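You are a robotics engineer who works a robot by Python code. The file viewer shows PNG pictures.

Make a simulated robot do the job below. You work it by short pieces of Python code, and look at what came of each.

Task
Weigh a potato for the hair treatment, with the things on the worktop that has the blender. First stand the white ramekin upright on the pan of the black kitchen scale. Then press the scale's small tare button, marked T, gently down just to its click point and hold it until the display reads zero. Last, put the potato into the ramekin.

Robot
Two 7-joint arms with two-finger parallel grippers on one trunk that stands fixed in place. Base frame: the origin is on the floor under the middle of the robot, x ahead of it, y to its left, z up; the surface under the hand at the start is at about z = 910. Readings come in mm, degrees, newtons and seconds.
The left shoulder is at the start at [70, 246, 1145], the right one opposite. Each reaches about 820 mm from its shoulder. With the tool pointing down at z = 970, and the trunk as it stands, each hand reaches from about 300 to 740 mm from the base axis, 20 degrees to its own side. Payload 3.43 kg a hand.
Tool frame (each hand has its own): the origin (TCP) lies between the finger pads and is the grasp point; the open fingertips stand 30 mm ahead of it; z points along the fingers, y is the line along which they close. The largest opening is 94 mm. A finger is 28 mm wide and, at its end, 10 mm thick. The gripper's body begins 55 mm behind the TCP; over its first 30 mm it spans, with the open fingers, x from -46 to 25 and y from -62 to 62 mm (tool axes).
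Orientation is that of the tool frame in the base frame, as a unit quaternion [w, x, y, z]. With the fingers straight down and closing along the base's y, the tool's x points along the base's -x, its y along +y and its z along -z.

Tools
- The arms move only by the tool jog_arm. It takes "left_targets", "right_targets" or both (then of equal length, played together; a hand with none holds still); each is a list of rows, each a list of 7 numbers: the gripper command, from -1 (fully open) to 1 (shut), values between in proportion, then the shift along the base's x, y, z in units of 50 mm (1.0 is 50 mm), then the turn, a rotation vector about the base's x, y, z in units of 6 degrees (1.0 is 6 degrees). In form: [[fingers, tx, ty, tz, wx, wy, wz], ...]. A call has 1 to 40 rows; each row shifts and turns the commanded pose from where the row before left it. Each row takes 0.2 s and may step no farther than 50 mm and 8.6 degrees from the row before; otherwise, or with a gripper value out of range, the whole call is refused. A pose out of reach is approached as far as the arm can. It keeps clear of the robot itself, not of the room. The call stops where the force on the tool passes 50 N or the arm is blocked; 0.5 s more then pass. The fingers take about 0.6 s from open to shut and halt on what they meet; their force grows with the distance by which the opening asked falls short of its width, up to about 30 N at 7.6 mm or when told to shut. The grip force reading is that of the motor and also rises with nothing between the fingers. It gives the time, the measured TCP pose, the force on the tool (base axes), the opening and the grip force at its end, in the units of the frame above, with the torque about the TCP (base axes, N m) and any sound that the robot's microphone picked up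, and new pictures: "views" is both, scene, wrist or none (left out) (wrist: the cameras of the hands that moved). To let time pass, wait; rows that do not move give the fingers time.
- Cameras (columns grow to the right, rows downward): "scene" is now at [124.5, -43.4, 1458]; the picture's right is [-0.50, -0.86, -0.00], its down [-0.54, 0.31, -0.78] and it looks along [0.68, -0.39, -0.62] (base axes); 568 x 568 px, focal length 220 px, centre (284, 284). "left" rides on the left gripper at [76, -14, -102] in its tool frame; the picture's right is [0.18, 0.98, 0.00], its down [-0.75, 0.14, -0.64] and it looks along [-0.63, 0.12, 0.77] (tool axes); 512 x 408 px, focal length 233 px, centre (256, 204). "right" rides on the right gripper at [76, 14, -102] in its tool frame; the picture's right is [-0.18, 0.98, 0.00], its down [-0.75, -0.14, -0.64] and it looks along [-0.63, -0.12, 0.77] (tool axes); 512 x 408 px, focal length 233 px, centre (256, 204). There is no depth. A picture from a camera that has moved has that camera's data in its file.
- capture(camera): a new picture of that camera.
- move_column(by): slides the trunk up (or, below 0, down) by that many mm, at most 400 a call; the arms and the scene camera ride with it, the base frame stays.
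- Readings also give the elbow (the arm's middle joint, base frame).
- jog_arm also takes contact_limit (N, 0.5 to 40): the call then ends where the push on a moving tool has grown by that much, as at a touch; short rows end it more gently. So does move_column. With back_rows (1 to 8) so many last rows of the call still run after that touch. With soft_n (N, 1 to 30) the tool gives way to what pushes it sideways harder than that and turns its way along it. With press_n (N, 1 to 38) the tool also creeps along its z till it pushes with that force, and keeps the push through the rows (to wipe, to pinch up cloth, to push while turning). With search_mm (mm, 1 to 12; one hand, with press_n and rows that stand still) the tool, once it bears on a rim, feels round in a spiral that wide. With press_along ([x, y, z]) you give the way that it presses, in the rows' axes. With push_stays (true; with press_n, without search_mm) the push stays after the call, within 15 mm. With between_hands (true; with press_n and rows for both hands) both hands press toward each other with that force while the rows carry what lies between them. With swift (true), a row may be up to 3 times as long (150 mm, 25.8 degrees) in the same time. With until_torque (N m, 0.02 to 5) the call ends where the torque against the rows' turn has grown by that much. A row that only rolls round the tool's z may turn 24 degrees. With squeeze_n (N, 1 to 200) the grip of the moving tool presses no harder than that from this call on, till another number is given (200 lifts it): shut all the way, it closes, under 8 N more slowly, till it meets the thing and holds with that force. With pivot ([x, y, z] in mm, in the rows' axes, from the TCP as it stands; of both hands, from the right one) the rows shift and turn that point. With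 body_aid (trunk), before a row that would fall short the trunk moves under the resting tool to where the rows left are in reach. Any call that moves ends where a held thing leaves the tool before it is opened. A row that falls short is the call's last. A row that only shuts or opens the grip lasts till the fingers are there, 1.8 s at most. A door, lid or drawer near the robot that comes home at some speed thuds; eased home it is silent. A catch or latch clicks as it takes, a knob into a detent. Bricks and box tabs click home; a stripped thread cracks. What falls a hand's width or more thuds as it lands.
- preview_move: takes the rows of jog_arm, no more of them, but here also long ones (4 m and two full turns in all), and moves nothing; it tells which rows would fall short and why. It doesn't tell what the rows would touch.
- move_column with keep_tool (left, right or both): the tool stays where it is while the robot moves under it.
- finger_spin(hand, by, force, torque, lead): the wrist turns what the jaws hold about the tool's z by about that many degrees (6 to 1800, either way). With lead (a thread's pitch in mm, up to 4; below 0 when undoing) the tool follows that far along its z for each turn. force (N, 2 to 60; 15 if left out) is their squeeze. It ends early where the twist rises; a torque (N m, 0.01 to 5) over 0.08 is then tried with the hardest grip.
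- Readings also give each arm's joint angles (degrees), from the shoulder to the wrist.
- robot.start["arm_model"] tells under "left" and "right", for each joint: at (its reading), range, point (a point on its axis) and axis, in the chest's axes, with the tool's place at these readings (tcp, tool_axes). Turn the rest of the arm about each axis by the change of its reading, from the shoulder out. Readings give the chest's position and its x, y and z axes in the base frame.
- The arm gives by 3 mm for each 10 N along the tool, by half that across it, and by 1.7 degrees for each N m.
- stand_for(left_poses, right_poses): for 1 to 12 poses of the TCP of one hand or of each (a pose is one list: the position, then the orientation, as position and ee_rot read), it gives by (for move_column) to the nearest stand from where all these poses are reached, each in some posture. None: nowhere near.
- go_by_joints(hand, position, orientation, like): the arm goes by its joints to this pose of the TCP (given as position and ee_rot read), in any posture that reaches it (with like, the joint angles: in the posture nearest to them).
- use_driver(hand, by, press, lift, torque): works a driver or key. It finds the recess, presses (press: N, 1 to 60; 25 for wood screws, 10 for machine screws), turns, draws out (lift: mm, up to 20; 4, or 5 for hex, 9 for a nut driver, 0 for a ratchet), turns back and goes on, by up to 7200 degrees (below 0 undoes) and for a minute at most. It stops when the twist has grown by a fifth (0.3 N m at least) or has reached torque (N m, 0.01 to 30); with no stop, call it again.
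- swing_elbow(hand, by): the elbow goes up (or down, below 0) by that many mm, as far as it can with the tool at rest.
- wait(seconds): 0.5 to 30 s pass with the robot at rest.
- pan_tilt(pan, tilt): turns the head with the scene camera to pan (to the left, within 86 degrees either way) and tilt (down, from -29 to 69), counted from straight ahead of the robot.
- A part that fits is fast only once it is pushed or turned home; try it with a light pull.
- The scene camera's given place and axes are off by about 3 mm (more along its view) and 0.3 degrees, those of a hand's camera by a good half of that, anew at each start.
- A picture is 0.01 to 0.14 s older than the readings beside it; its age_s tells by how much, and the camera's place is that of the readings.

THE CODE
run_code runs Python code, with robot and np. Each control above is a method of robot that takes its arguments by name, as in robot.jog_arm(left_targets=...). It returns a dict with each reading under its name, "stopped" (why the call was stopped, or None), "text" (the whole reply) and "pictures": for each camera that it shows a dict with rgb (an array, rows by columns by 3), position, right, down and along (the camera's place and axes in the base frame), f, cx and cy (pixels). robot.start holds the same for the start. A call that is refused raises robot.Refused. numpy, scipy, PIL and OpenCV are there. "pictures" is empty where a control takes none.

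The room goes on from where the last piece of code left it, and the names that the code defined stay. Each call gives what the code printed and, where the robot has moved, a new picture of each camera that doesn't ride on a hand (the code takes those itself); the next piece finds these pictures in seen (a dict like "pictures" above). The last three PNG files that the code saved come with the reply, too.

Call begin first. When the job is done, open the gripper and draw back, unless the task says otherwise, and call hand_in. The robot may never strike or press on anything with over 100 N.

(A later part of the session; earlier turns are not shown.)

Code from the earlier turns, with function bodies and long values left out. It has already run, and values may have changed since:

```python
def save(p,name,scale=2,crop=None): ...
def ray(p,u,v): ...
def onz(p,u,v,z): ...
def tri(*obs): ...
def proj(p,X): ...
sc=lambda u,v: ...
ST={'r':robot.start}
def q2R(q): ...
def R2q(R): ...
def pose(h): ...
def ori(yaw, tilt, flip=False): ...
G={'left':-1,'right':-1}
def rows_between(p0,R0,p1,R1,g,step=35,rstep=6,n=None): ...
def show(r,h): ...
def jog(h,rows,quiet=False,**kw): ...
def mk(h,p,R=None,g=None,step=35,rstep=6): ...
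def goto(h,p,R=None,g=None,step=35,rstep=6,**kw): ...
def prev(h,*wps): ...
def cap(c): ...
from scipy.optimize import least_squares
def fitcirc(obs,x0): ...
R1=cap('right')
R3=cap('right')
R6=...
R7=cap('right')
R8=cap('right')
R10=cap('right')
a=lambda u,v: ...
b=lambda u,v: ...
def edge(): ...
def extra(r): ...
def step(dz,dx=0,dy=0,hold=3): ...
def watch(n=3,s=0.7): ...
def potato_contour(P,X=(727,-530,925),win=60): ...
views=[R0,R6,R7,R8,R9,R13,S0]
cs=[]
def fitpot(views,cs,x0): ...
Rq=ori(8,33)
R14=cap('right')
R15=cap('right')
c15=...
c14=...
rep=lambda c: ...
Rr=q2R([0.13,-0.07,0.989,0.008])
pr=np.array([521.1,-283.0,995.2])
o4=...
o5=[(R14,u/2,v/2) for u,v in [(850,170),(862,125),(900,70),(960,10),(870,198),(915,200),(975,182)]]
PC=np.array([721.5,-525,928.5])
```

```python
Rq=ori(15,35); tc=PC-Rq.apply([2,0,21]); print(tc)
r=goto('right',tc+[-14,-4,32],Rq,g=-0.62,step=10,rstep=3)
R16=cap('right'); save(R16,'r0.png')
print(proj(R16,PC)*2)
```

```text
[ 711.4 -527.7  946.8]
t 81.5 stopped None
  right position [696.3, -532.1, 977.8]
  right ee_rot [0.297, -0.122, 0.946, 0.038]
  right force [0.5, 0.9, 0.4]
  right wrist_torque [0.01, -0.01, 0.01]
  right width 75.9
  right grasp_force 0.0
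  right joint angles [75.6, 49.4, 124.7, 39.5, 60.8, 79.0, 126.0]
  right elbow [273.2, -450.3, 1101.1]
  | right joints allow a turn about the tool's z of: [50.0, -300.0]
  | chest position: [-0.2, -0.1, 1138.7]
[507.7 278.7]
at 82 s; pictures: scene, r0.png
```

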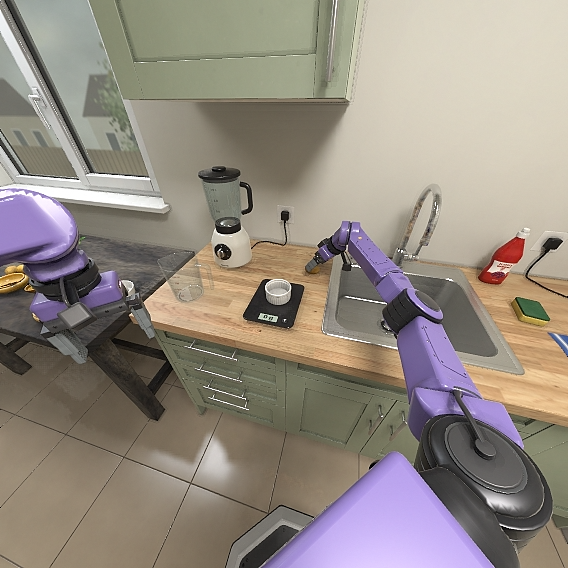

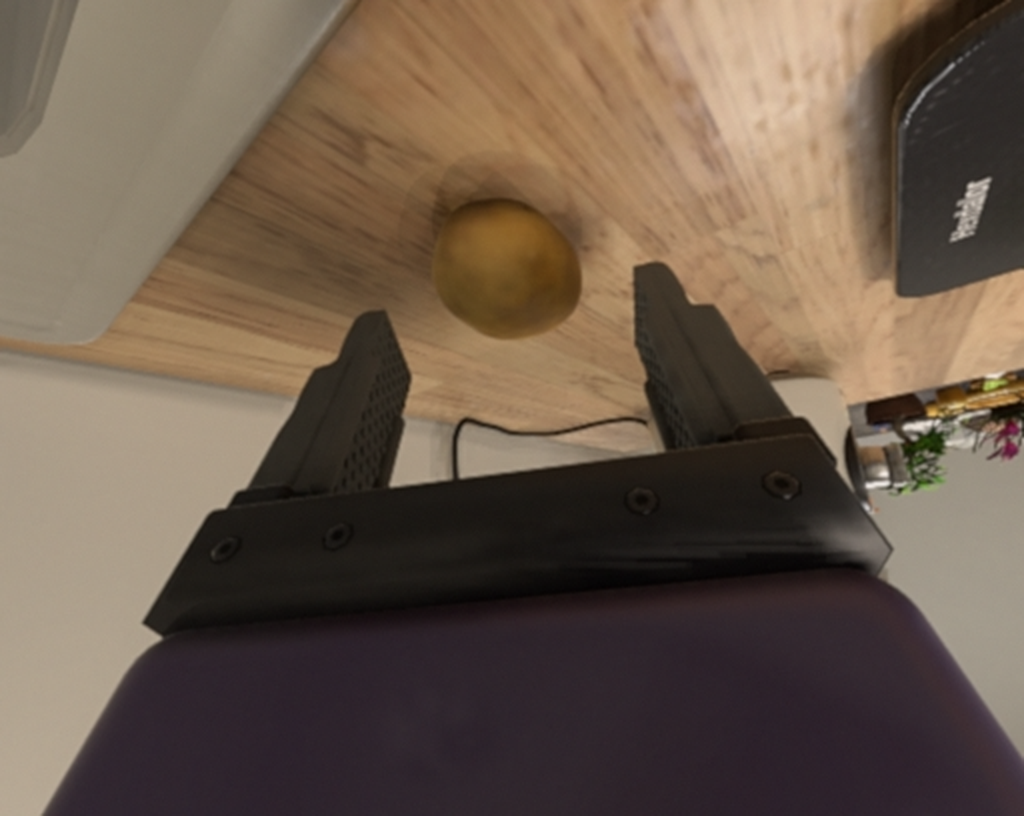

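```python
c16=np.array([(432,265),(440,232),(462,207),(495,198),(528,205),(556,228),(575,255),(581,285),(572,313),(545,332),(508,339),(475,330),(448,310),(436,288)])/2-.5
print(fitpot([R6,R7,R15,R14,R16],[cs[1],cs[2],rep(c15),rep(c14),rep(c16)],[727,-530,928,28,20,18,0.6]))
print(tri((R16,507/2,269/2),(R15,491/2,218/2),(R14,425/2,224/2),(R6,177/2,355/2),(R7,155/2,414/2),(R8,235/2,324/2)))
PC=np.array([720.5,-525,927.5]); tc=PC-Rq.apply([2.5,0,21])
r=goto('right',tc,Rq,step=5,contact_limit=3)
R17=cap('right'); save(R17,'r.png')
```

```text
(array([ 721.4, -524.8,  928.5,   31.3,   25.4,   18.9]), np.float64(29.39097401112362), np.float64(0.9698768158809358))
(array([ 717.5, -525.4,  929.4]), [2.0, 0.7, 0.6, 0.9, 1.2, 0.9])
t 83.6 stopped None
  right position [711.4, -528.1, 946.3]
  right ee_rot [0.298, -0.126, 0.945, 0.04]
  right force [-0.1, 0.0, -0.4]
  right wrist_torque [-0.03, 0.0, 0.01]
  right width 75.9
  right grasp_force 0.1
  right joint angles [76.1, 42.9, 125.0, 28.3, 62.4, 75.4, 120.9]
  right elbow [298.6, -428.0, 1100.2]
  | right joints allow a turn about the tool's z of: [50.0, -290.0]
  | chest position: [-0.1, -0.2, 1138.7]
at 84 s; pictures: scene, r.png
```

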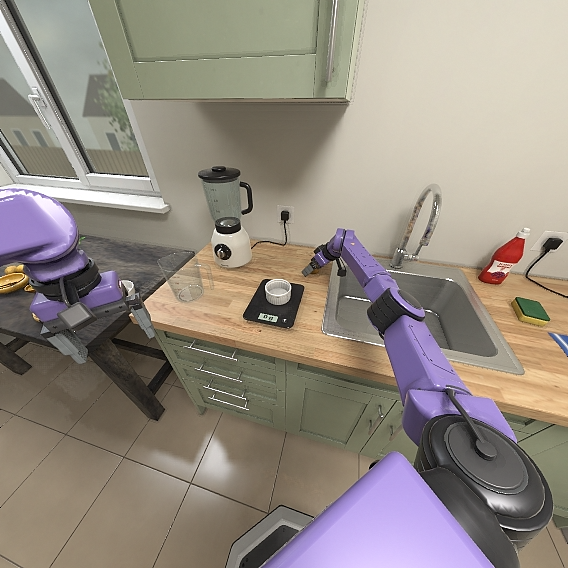

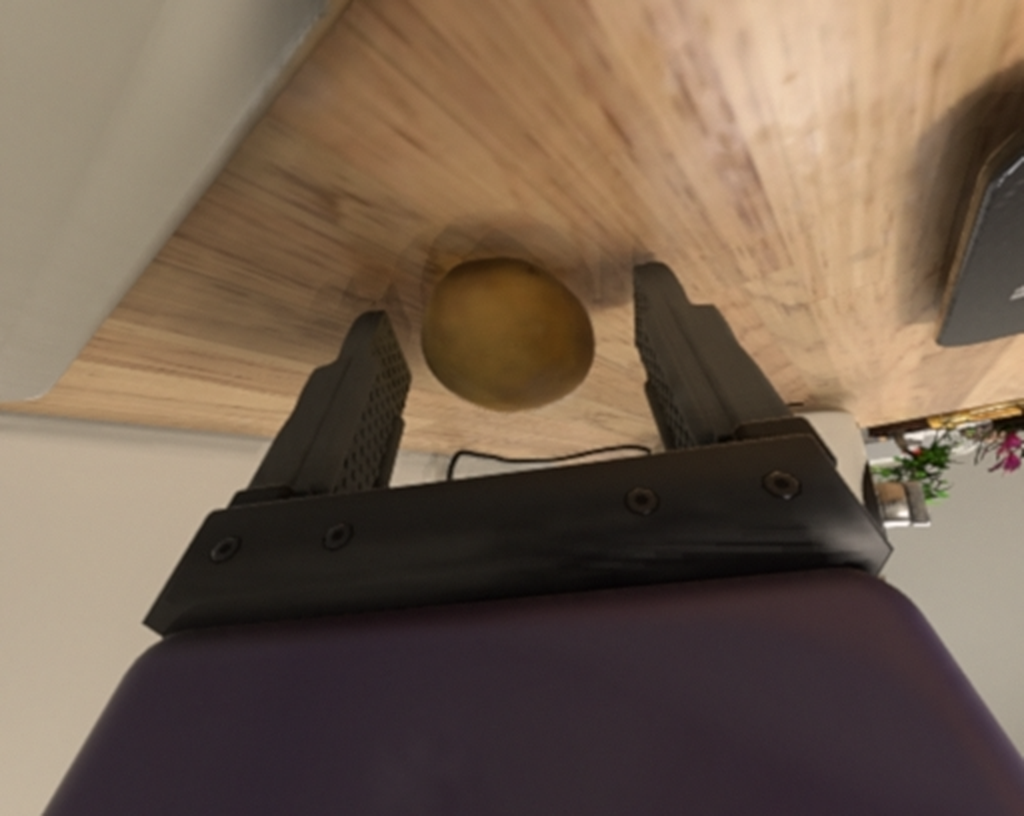

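```python
d=Rq.apply([0,-1.8,0])/50
r=jog('right',[[-0.62,*map(float,d),0,0,0],[-0.45,0,0,0,0,0,0],[-0.3,0,0,0,0,0,0]],quiet=True)
r=jog('right',[[1,0,0,0,0,0,0]]*7,squeeze_n=14); G['right']=1
R18=cap('right'); save(R18,'r0.png')
p,_=pose('right')
r=goto('right',p+[-8,2,30],Rq,step=6)
R19=cap('right'); save(R19,'r.png')
```

```text
t 87.0 stopped None
  right position [710.7, -530.0, 945.2]
  right ee_rot [0.3, -0.125, 0.945, 0.043]
  right force [0.0, -0.6, 0.6]
  right wrist_torque [-0.03, 0.0, 0.01]
  right width 49.6
  right grasp_force 11.3
  right joint angles [76.1, 42.7, 125.2, 27.5, 62.9, 75.3, 120.1]
  right elbow [298.0, -425.0, 1100.6]
  | right joints allow a turn about the tool's z of: [50.0, -290.0]
  | chest position: [-0.3, -0.2, 1138.7]
t 88.7 stopped None
  right position [703.7, -528.3, 975.1]
  right ee_rot [0.298, -0.126, 0.945, 0.039]
  right force [-0.6, 0.7, -0.5]
  right wrist_torque [0.02, 0.0, 0.0]
  right width 49.6
  right grasp_force 12.1
  right joint angles [77.0, 47.1, 123.7, 35.7, 61.3, 78.6, 124.3]
  right elbow [282.0, -441.7, 1105.5]
  | right joints allow a turn about the tool's z of: [50.0, -300.0]
  | chest position: [-0.2, -0.3, 1138.7]
at 89 s; pictures: scene, r0.png, r.png
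```

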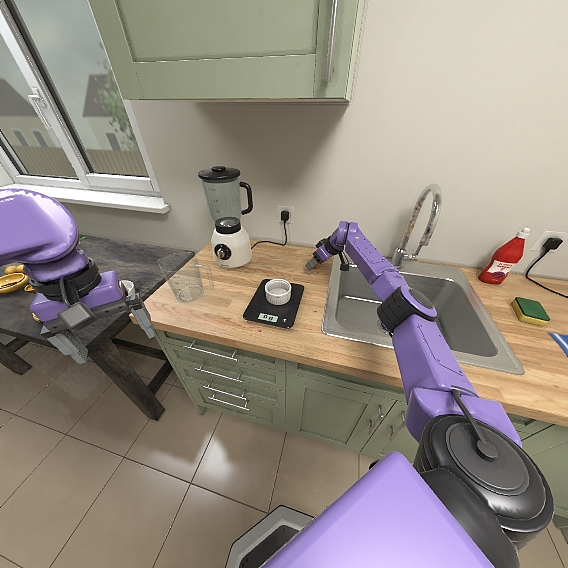

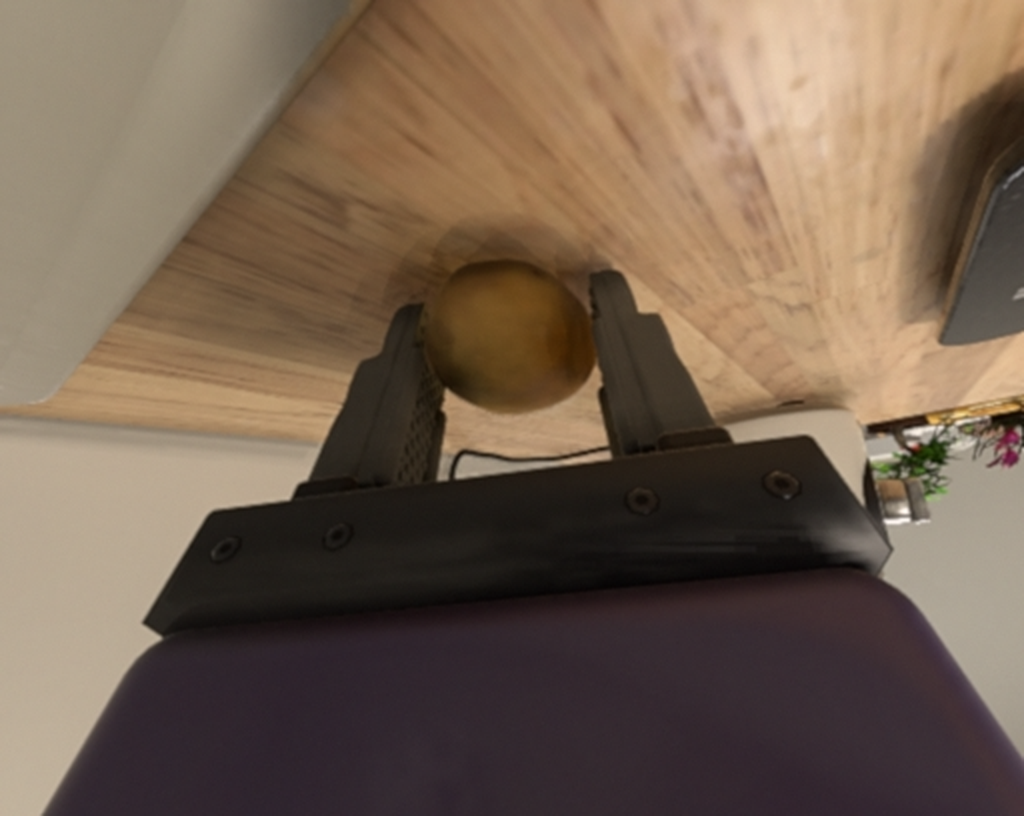

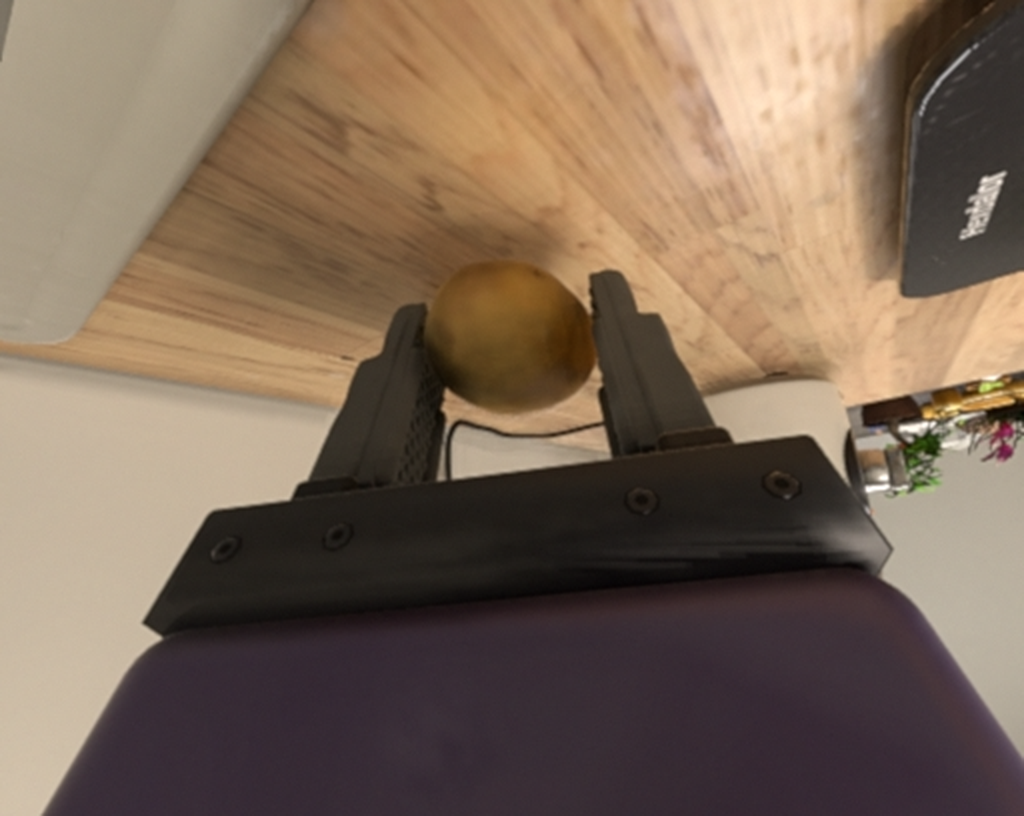

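```python
RC=np.array([639.5,-320.5,973])
Rv=ori(15,2)
r=prev('right',([670,-490,1050],ori(15,28)),([639,-321,1050],Rv),([639,-321,980],Rv))
if 'every row' in r['text']:
    r=goto('right',[670,-490,1050],ori(15,28),step=15,rstep=3,quiet=True)
    r=goto('right',[638,-321,1045],Rv,step=14,rstep=3)
    R20=cap('right'); save(R20,'r.png')
```

```text
7 every row is in reach
t 93.9 stopped None
  right position [638.7, -318.6, 1044.0]
  right ee_rot [0.016, -0.128, 0.992, 0.002]
  right force [0.8, 0.2, -0.8]
  right wrist_torque [-0.04, 0.03, -0.01]
  right width 49.4
  right grasp_force 14.9
  right joint angles [95.5, 38.5, 97.9, 58.2, 43.9, 124.6, 141.3]
  right elbow [312.1, -405.4, 1164.2]
  | right joints allow a turn about the tool's z of: [60.0, -320.0]
  | chest position: [-0.2, -0.3, 1138.7]
at 94 s; pictures: scene, r.png
```

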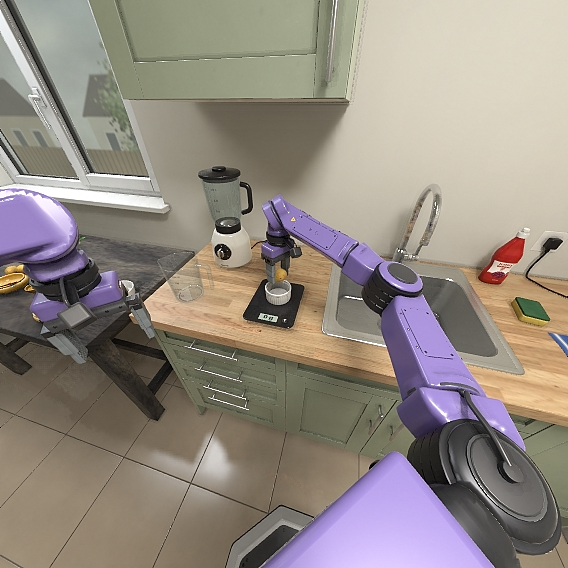

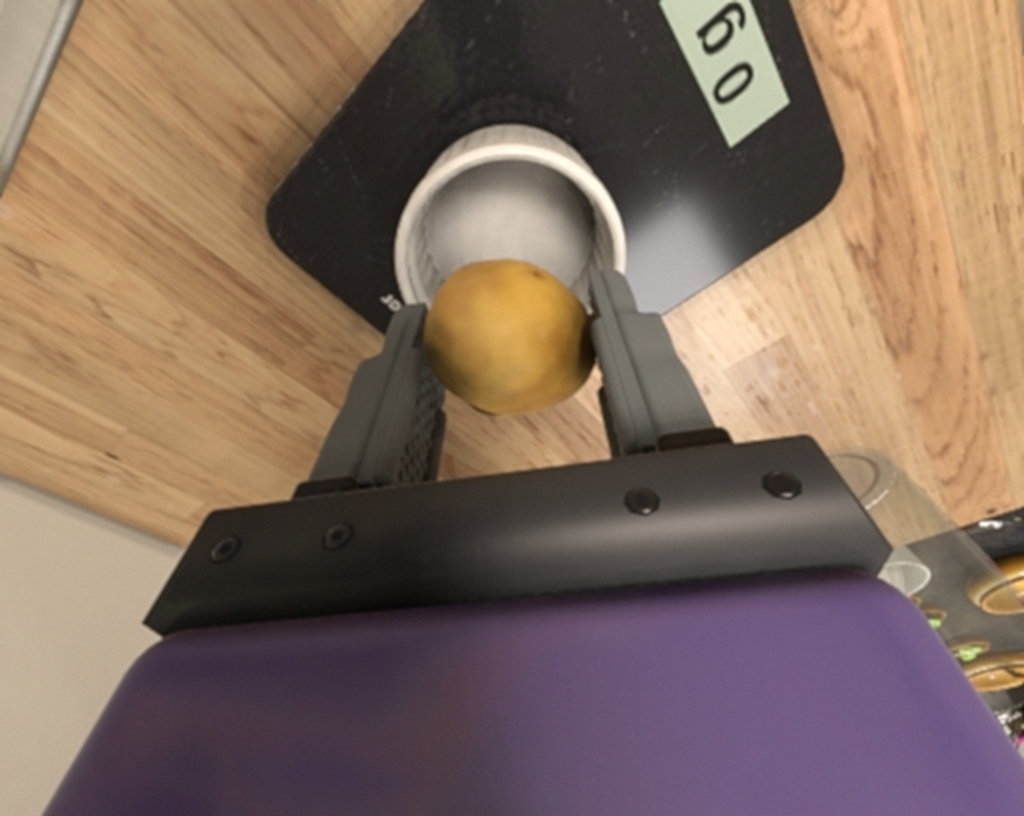

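```python
o6=[(R20,u/2,v/2) for u,v in [(405,285),(402,245),(415,205),(450,167),(505,150),(560,161),(600,195),(618,240)]]
x,res=fitcirc(o4+o5+o6,[641,-317,972,43]); print(x,res)
s=least_squares(lambda x:[np.linalg.norm(onz(p,u,v,973)[:2]-x)-43.2 for p,u,v in o6],[640,-320]); print(s.x,s.fun)
RC[:2]=(s.x+x[:2])/2
r=goto('right',np.r_[RC[:2],978]-Rv.apply([0,0,30]),Rv,step=6,contact_limit=3)
R21=cap('right'); save(R21,'r.png',4,(150,50,400,250))
p,R=pose('right'); print('tip',p+R.apply([0,0,30]),RC)
```

```text
[ 640.3 -320.2  972.4   43.1] [-0.5  1.1  1.2  0.3 -0.3  0.4 -0.1  0.7  0.4  1.2  0.4 -1.1 -1.1 -0.
  1.8 -0.   0.3 -0.1 -0.8 -1.  -0.8 -0.2 -0.1 -0.2 -0.6 -1. ]
[ 640.8 -319.9] [-0.8 -0.7 -0.3  0.4  0.4  0.2 -0.5 -1.3]
t 95.8 stopped None
  right position [639.4, -321.9, 1005.8]
  right ee_rot [0.016, -0.134, 0.991, 0.002]
  right force [-0.4, 0.3, -0.5]
  right wrist_torque [-0.02, 0.0, 0.01]
  right width 49.4
  right grasp_force 14.7
  right joint angles [91.0, 39.5, 99.2, 59.8, 44.6, 120.0, 143.7]
  right elbow [310.9, -409.0, 1149.0]
  | right joints allow a turn about the tool's z of: [30.0, -320.0]
  | chest position: [0.0, -0.2, 1138.7]
tip [ 640.3 -321.7  975.8] [ 640.5 -320.   973. ]
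at 96 s; pictures: scene, r.png
```

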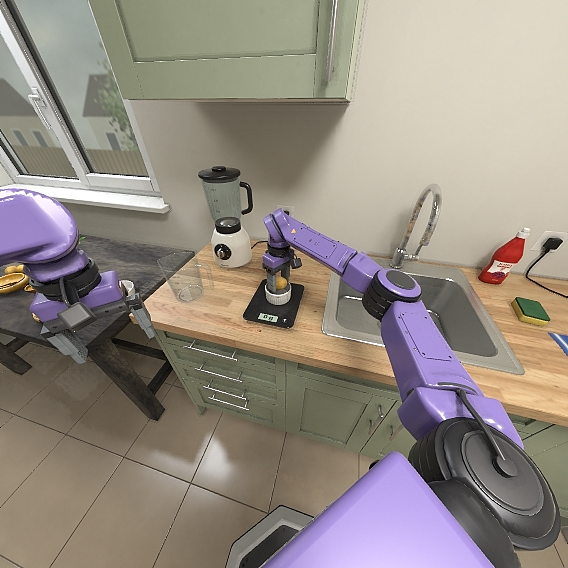

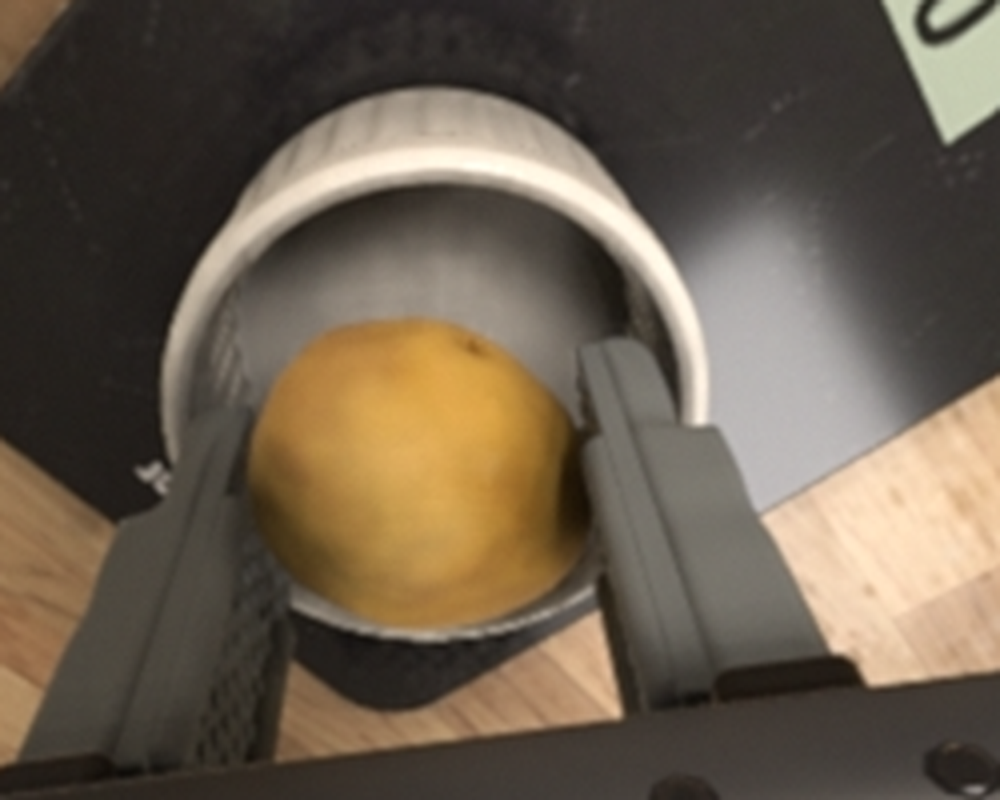

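```python
o7=[(R21,150+u/4,50+v/4) for u,v in [(174,420),(183,340),(225,255),(310,190),(430,162),(545,185),(635,250),(690,340),(696,400),(340,625),(430,636),(520,624)]]
s=least_squares(lambda x:[np.linalg.norm(onz(p,u,v,x[2])[:2]-x[:2])-43.1 for p,u,v in o7],[640,-320,973]); print(s.x,s.fun)
p,R=pose('right'); tip=p+R.apply([0,0,30])
err=s.x[:2]-tip[:2]; print(err)
rows=[[1,float(err[0]/50),float(err[1]/50),0,0,0,0]]+[[1,0,0,-1.5/50,0,0,0]]*10
r=jog('right',rows,contact_limit=2)
p,R=pose('right'); print('tip',p+R.apply([0,0,30]))
R22=cap('right'); save(R22,'r.png',3,(150,0,450,250))
```

```text
[ 640.5 -319.5  974. ] [-0.9 -0.7  0.3  0.6  0.6  0.3 -0.4 -0.2 -0.6  0.7 -0.1  0.3]
[0.2 2.2]
t 98.5 stopped None
  right position [638.8, -318.5, 992.6]
  right ee_rot [0.015, -0.134, 0.991, 0.002]
  right force [-0.7, 0.5, -0.5]
  right wrist_torque [-0.03, 0.03, -0.01]
  right width 49.4
  right grasp_force 14.3
  right joint angles [89.2, 39.7, 99.8, 60.6, 44.8, 118.2, 145.2]
  right elbow [310.9, -411.1, 1141.4]
  | right joints allow a turn about the tool's z of: [30.0, -320.0]
  | chest position: [-0.1, -0.2, 1138.7]
tip [ 639.7 -318.3  962.6]
at 99 s; pictures: scene, r.png
```

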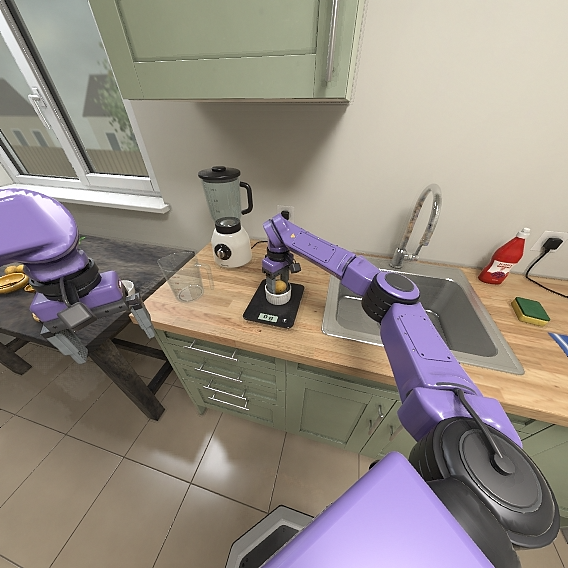

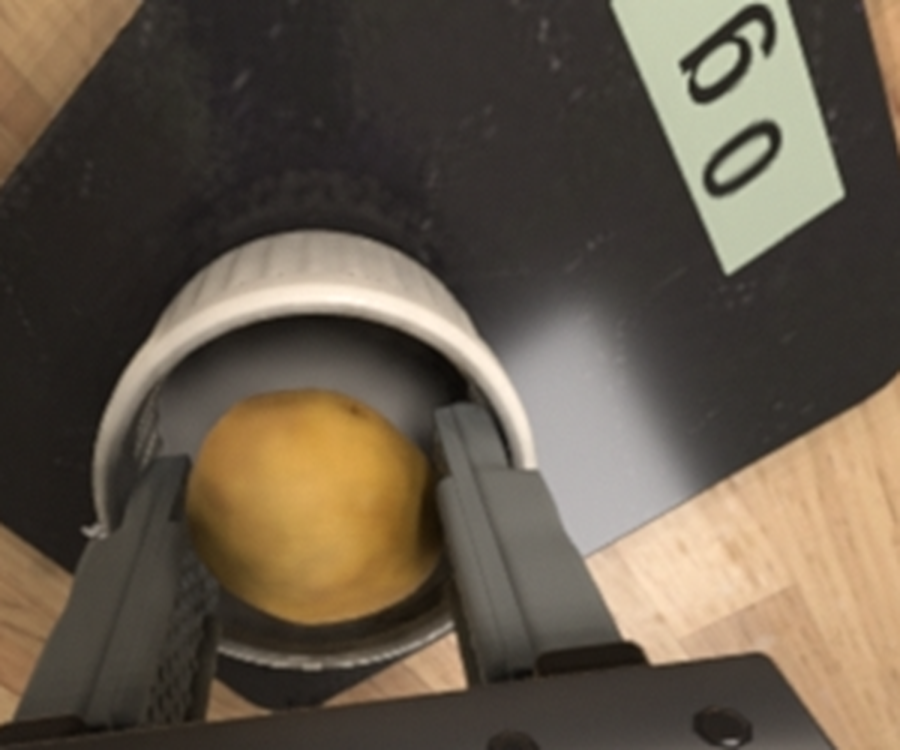

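```python
rows=[[1,0.4/50,-0.8/50,0,0,0,0]]+[[1,0,0,-1.0/50,0,0,0]]*14
r=jog('right',rows,contact_limit=1.8)
r=robot.wait(seconds=0.7); ST['r']=r; print(r['right_mean force'])
p,R=pose('right'); print('tip',p+R.apply([0,0,30]))
R23=cap('right'); save(R23,'r.png',3,(150,0,480,250))
```

```text
t 101.9 stopped None
  right position [639.7, -319.9, 979.1]
  right ee_rot [0.015, -0.135, 0.991, 0.002]
  right force [0.8, -0.3, -1.3]
  right wrist_torque [0.03, -0.01, -0.01]
  right width 49.4
  right grasp_force 14.7
  right joint angles [87.6, 39.7, 100.1, 60.5, 45.1, 116.4, 146.0]
  right elbow [310.5, -411.4, 1133.3]
  | right joints allow a turn about the tool's z of: [30.0, -320.0]
  | chest position: [-0.1, -0.2, 1138.7]
[-0.25, -0.37, -0.33]
tip [ 640.7 -319.8  948.9]
at 103 s; pictures: scene, r.png
```

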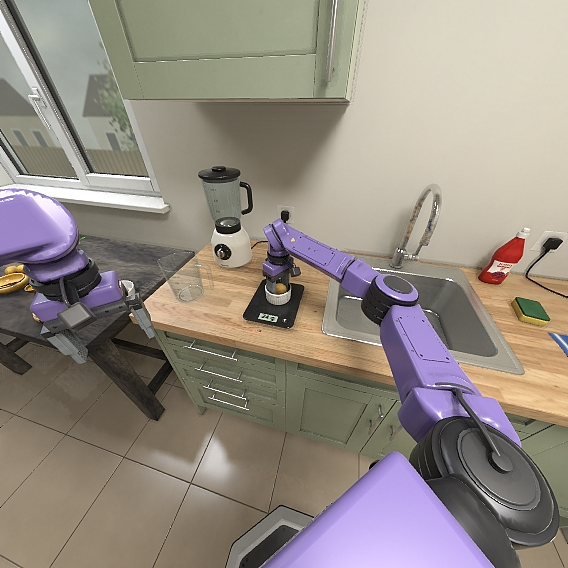

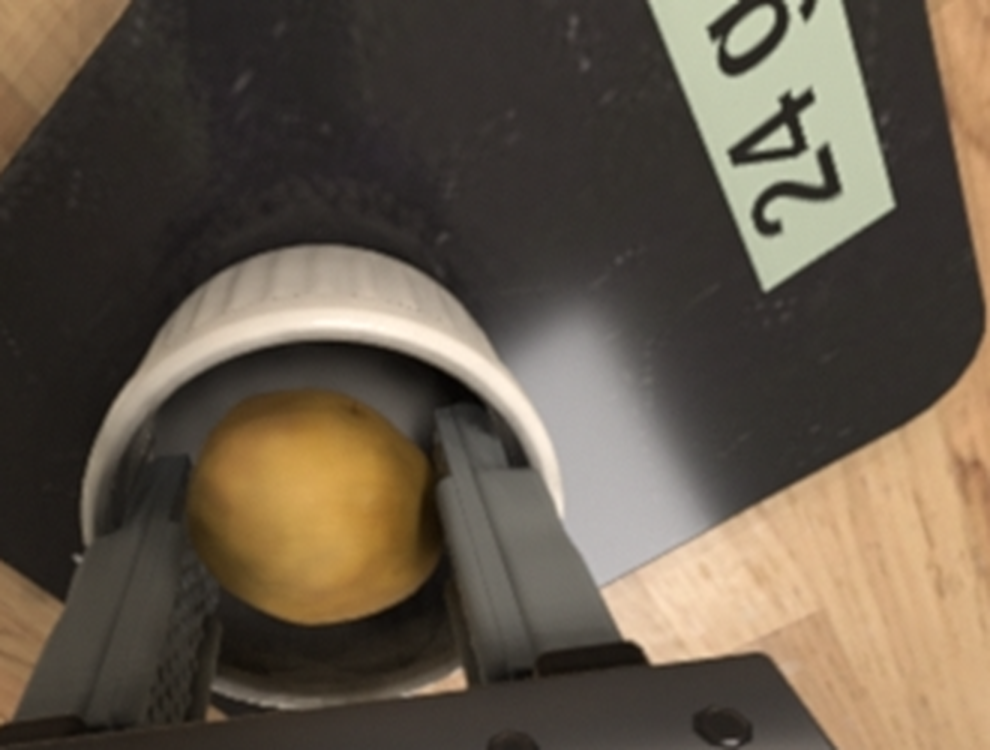

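```python
G['right']=-0.128
r=jog('right',[[G['right'],0,0,0,0,0,0]]*5)
R24=cap('right'); save(R24,'r.png',3,(150,0,480,250))
```

```text
t 103.8 stopped None
  right position [639.4, -319.7, 978.9]
  right ee_rot [0.016, -0.133, 0.991, 0.003]
  right force [-0.6, -0.2, 0.5]
  right wrist_torque [0.02, -0.02, -0.01]
  right width 52.4
  right grasp_force 0.1
  right joint angles [87.5, 39.8, 100.2, 60.5, 45.1, 116.3, 146.0]
  right elbow [310.5, -411.4, 1133.3]
  | right joints allow a turn about the tool's z of: [30.0, -320.0]
  | chest position: [-0.3, -0.1, 1138.7]
at 104 s; pictures: scene, r.png
```

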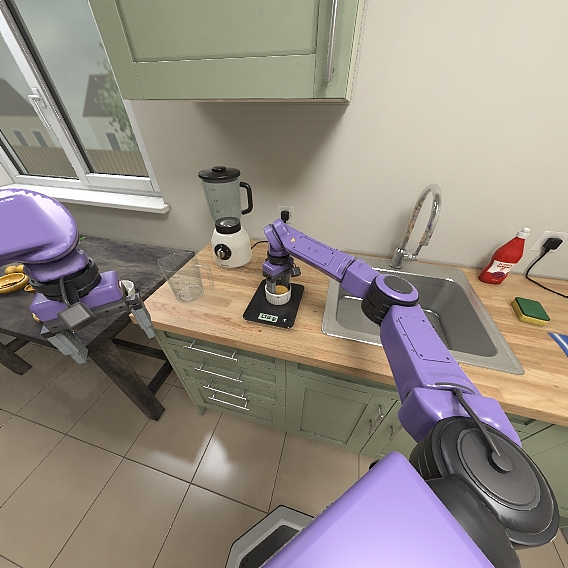

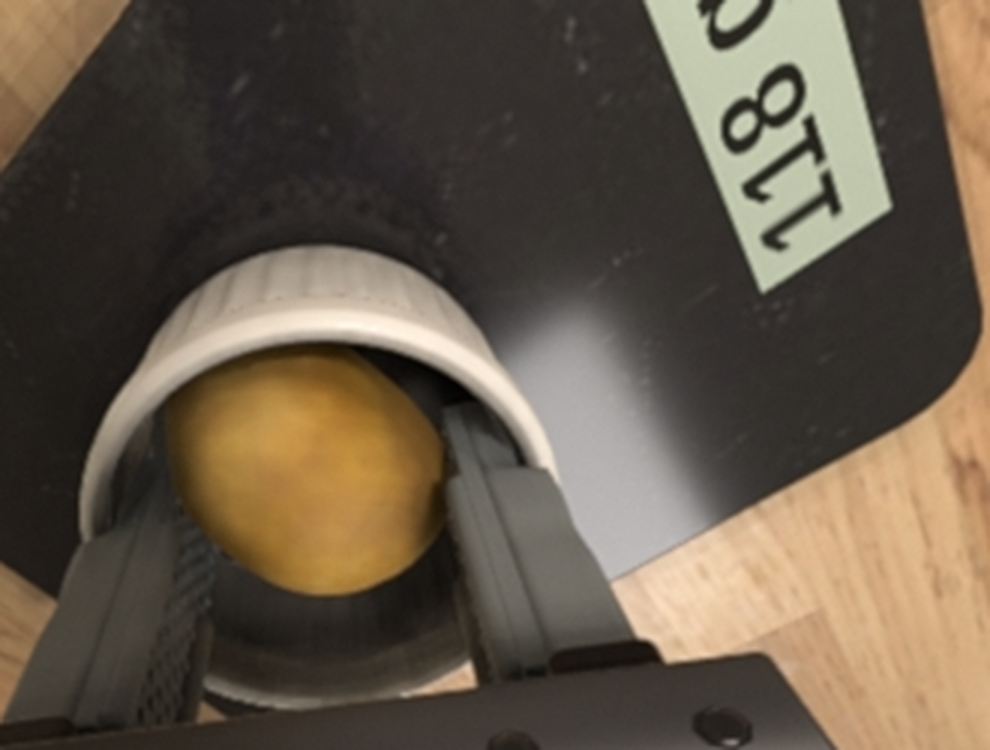

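```python
g=G['right']
r=jog('right',[[g,0,0,1.5/50,0,0,0]]*6+[[g,0,0,0,0,0,0]]*3,contact_limit=2.5)
R25=cap('right'); save(R25,'r.png',3,(150,0,480,250))
```

```text
t 104.9 stopped stopped in row 3 (right hand): the force on the tool changed by as much as was asked; the commanded pose now lies on the row's line, as far along as the tool got
  right position [639.8, -320.1, 978.9]
  right ee_rot [0.016, -0.133, 0.991, 0.003]
  right force [0.4, -0.7, 0.4]
  right wrist_torque [0.0, 0.04, 0.01]
  right width 52.4
  right grasp_force 0.1
  right joint angles [87.5, 39.7, 100.2, 60.4, 45.2, 116.3, 146.0]
  right elbow [310.5, -411.4, 1133.3]
  | right joints allow a turn about the tool's z of: [30.0, -320.0]
  | chest position: [-0.2, -0.2, 1138.7]
  | stopped in row 3 (right hand): the force on the tool changed by as much as was asked; the commanded pose now lies on the row's line, as far along as the tool got
at 105 s; pictures: scene, r.png
```

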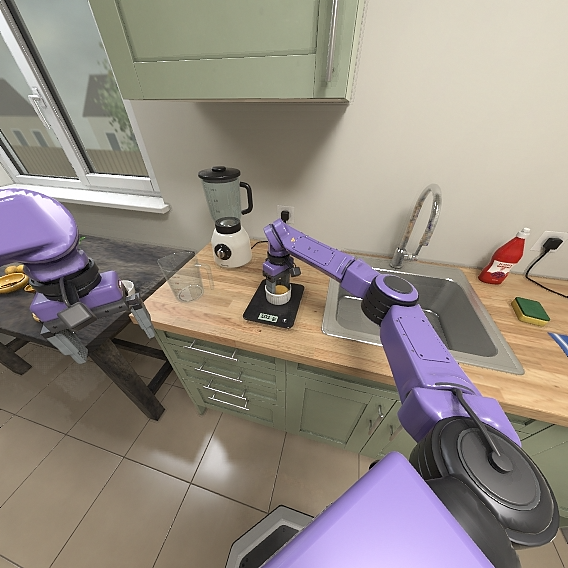

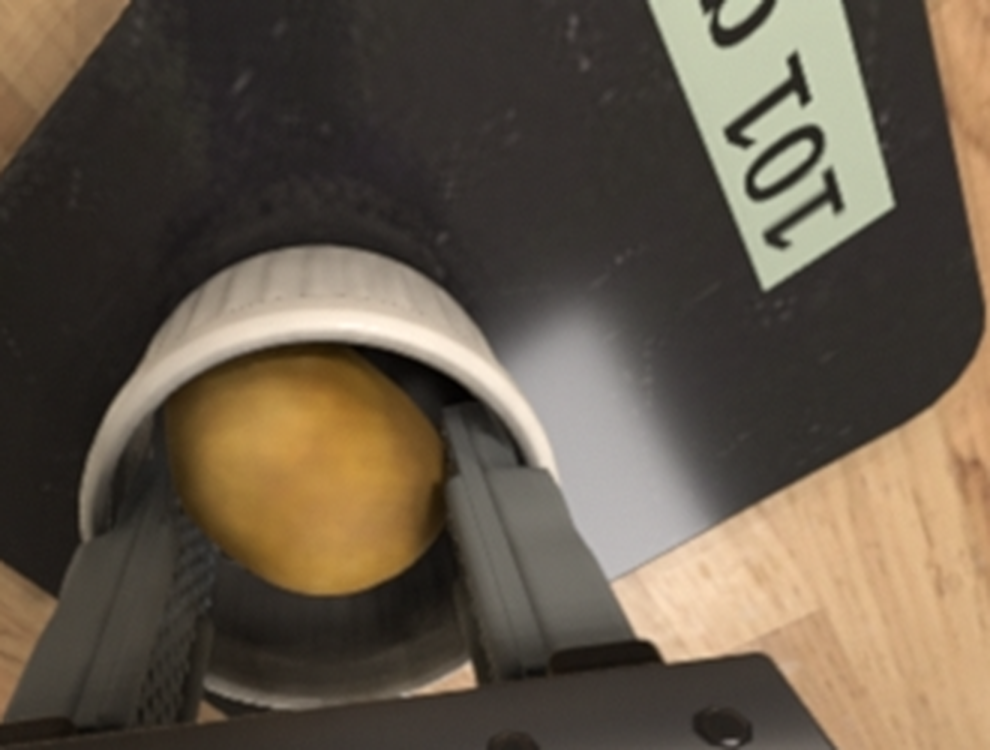

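```python
g=G['right']=-0.092
r=jog('right',[[g,0,0,0,0,0,0]]*7)
R25=cap('right'); save(R25,'r.png',3,(150,0,480,250))
```

```text
t 106.7 stopped None
  right position [639.8, -320.1, 978.9]
  right ee_rot [0.016, -0.133, 0.991, 0.003]
  right force [-0.3, 0.0, 1.0]
  right wrist_torque [0.03, 0.02, 0.01]
  right width 52.4
  right grasp_force 3.4
  right joint angles [87.5, 39.7, 100.2, 60.3, 45.2, 116.3, 145.9]
  right elbow [310.5, -411.4, 1133.3]
  | right joints allow a turn about the tool's z of: [30.0, -320.0]
  | chest position: [-0.3, -0.0, 1138.7]
at 107 s; pictures: scene, r.png
```

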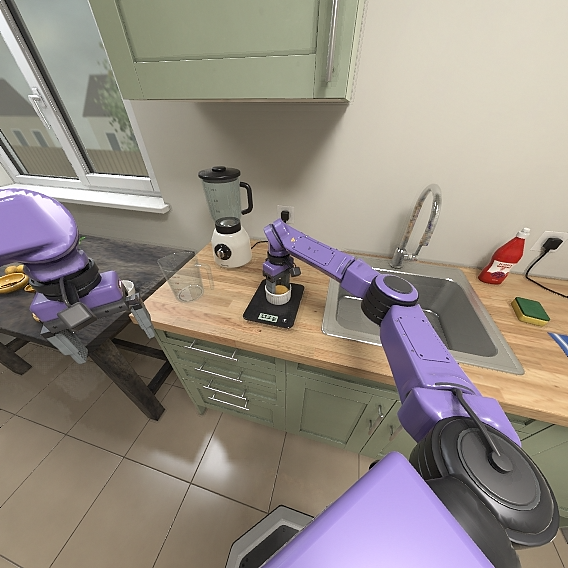

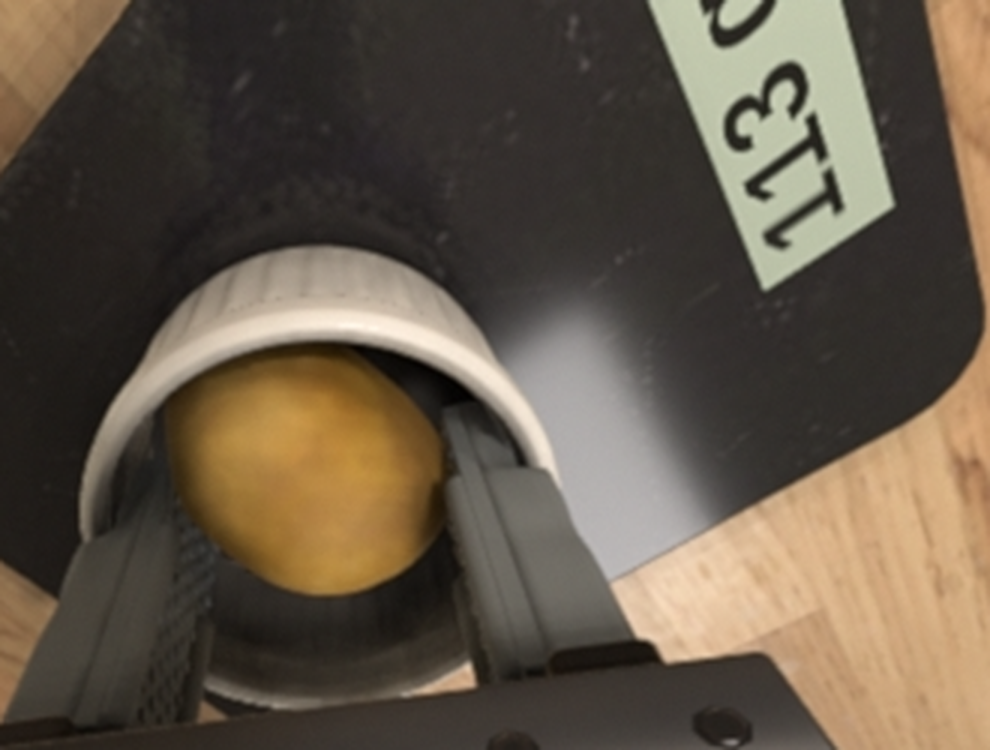

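```python
g=G['right']=1-2*55.5/94
r=jog('right',[[g,0,0,0,0,0,0]]*6)
R26=cap('right'); save(R26,'r.png',3,(150,0,480,250))
```

```text
t 108.0 stopped None
  right position [639.8, -320.3, 978.9]
  right ee_rot [0.014, -0.133, 0.991, 0.004]
  right force [-0.3, -0.6, 0.0]
  right wrist_torque [0.02, 0.02, 0.01]
  right width 53.2
  right grasp_force 0.0
  right joint angles [87.6, 39.7, 100.1, 60.2, 45.2, 116.4, 145.8]
  right elbow [310.5, -411.4, 1133.3]
  | right joints allow a turn about the tool's z of: [30.0, -320.0]
  | chest position: [-0.3, -0.2, 1138.7]
at 108 s; pictures: scene, r.png
```

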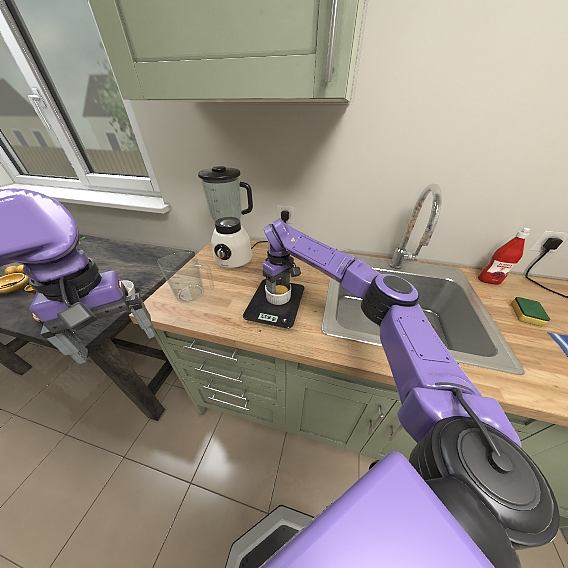

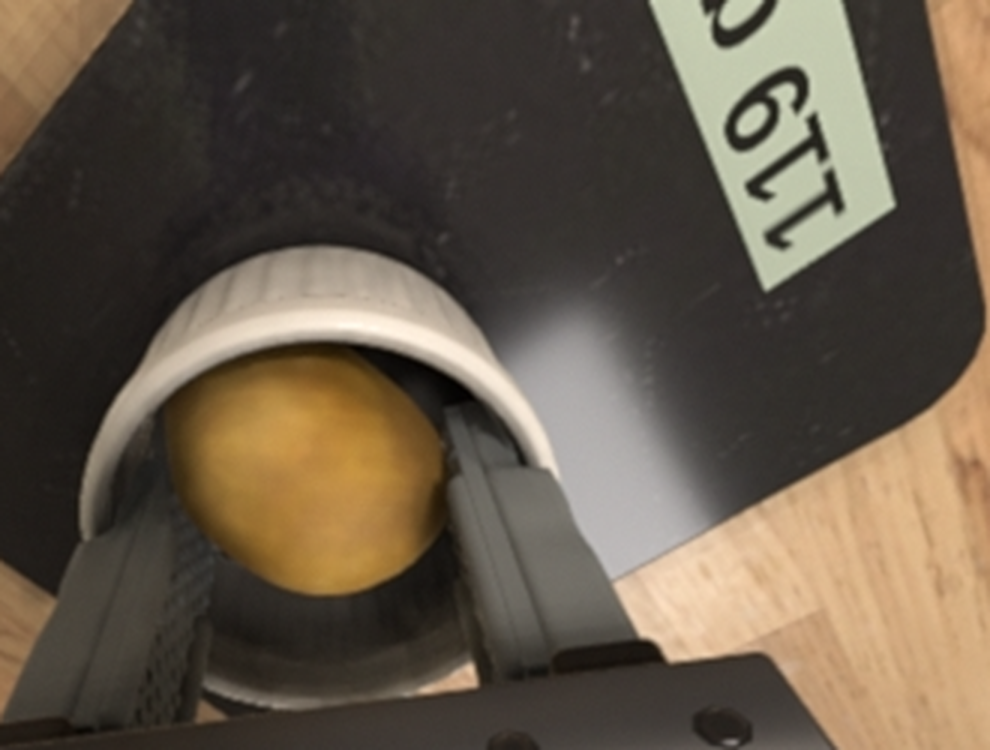

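```python
g=G['right']=1-2*50.3/94
r=jog('right',[[g,0,0,0,0,0,0]]*6)
R26=cap('right'); save(R26,'r.png',3,(150,0,480,250))
```

```text
t 109.7 stopped None
  right position [639.8, -320.2, 978.9]
  right ee_rot [0.014, -0.134, 0.991, 0.004]
  right force [0.2, -0.1, 0.4]
  right wrist_torque [-0.05, 0.04, 0.01]
  right width 52.4
  right grasp_force 7.5
  right joint angles [87.6, 39.7, 100.1, 60.2, 45.2, 116.4, 145.8]
  right elbow [313.5, -409.5, 1135.0]
  | right joints allow a turn about the tool's z of: [30.0, -320.0]
  | chest position: [-0.3, -0.1, 1138.7]
at 110 s; pictures: scene, r.png
```

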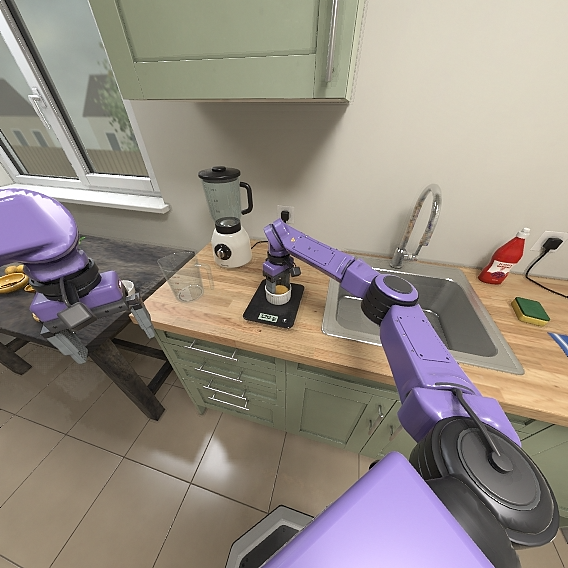

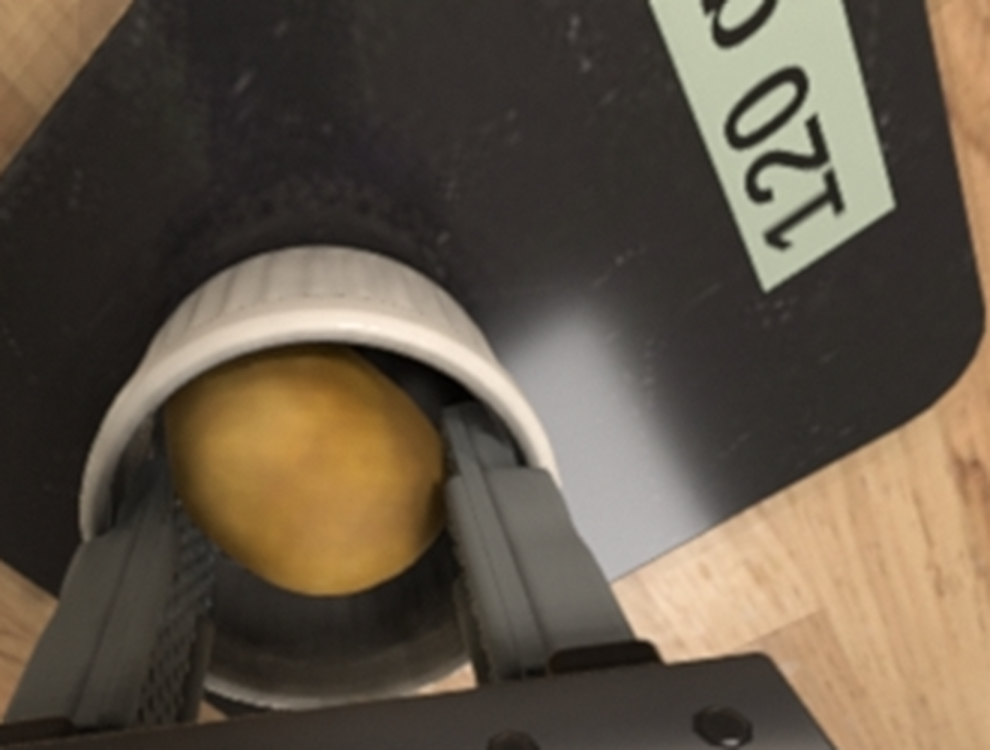

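```python
g=G['right']
r=jog('right',[[g,0,0,1.0/50,0,0,0]]*4+[[g,0,0,0,0,0,0]]*5)
R27=cap('right'); save(R27,'r.png',3,(150,0,480,250))
```

```text
t 111.5 stopped None
  right position [639.1, -321.8, 982.2]
  right ee_rot [0.014, -0.134, 0.991, 0.004]
  right force [0.1, -0.1, -2.3]
  right wrist_torque [-0.01, 0.01, 0.02]
  right width 52.4
  right grasp_force 7.0
  right joint angles [88.0, 39.7, 100.0, 60.3, 45.2, 116.8, 145.6]
  right elbow [308.6, -408.0, 1133.6]
  | right joints allow a turn about the tool's z of: [30.0, -320.0]
  | chest position: [0.2, -0.3, 1138.7]
at 112 s; pictures: scene, r.png
```

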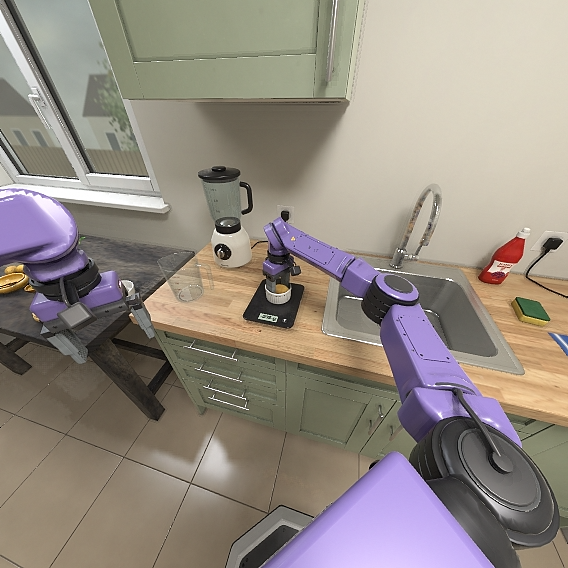

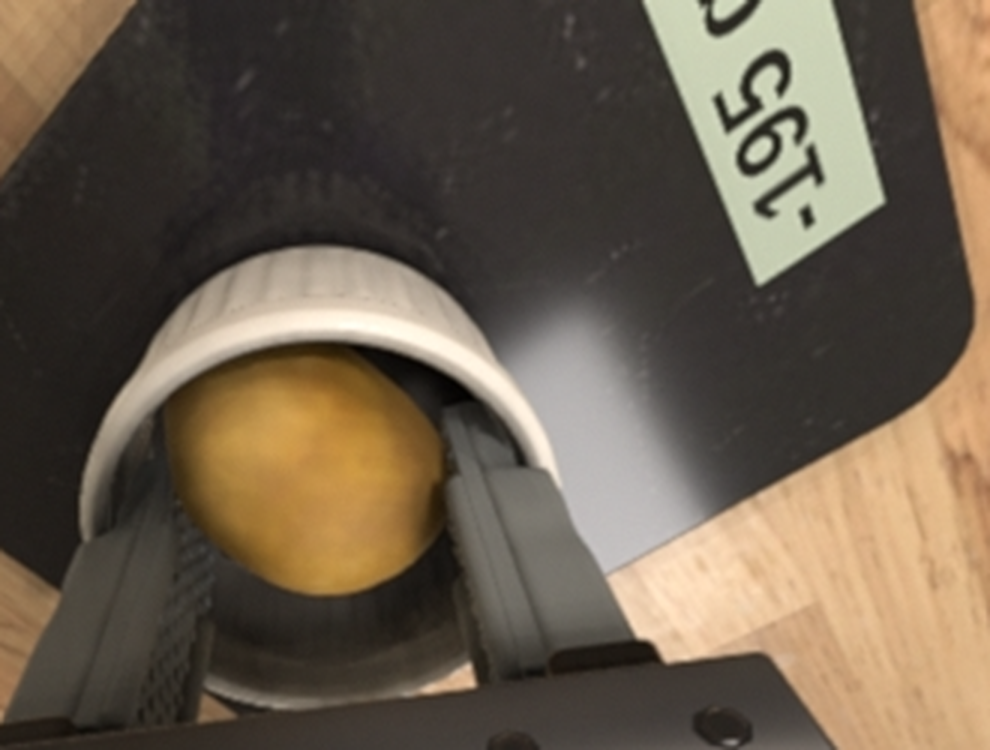

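```python
g=G['right']
r=jog('right',[[g,0,0,-1.0/50,0,0,0]]*4+[[g,0,0,0,0,0,0]]*4)
A=cap('right'); save(A,'r0.png',3,(150,0,480,250))
G['right']=1
r=jog('right',[[1,0,0,0,0,0,0]]*7,squeeze_n=28)
R27=cap('right'); save(R27,'r.png',3,(150,0,480,250))
```

```text
t 113.2 stopped None
  right position [639.3, -319.4, 978.4]
  right ee_rot [0.014, -0.134, 0.991, 0.004]
  right force [0.2, 0.1, -1.8]
  right wrist_torque [-0.02, 0.01, 0.0]
  right width 52.4
  right grasp_force 7.5
  right joint angles [87.6, 39.8, 100.1, 60.5, 45.2, 116.4, 146.0]
  right elbow [311.2, -409.1, 1135.0]
  | right joints allow a turn about the tool's z of: [30.0, -320.0]
  | chest position: [0.1, -0.2, 1138.7]
t 115.0 stopped None
  right position [639.7, -319.6, 978.6]
  right ee_rot [0.016, -0.133, 0.991, 0.002]
  right force [0.4, 0.8, -1.7]
  right wrist_torque [0.01, 0.03, 0.0]
  right width 52.2
  right grasp_force 28.7
  right joint angles [87.6, 39.9, 100.1, 60.7, 45.2, 116.2, 146.2]
  right elbow [312.4, -408.4, 1134.2]
  | right joints allow a turn about the tool's z of: [30.0, -320.0]
  | chest position: [0.1, -0.2, 1138.7]
at 115 s; pictures: scene, r0.png, r.png
```

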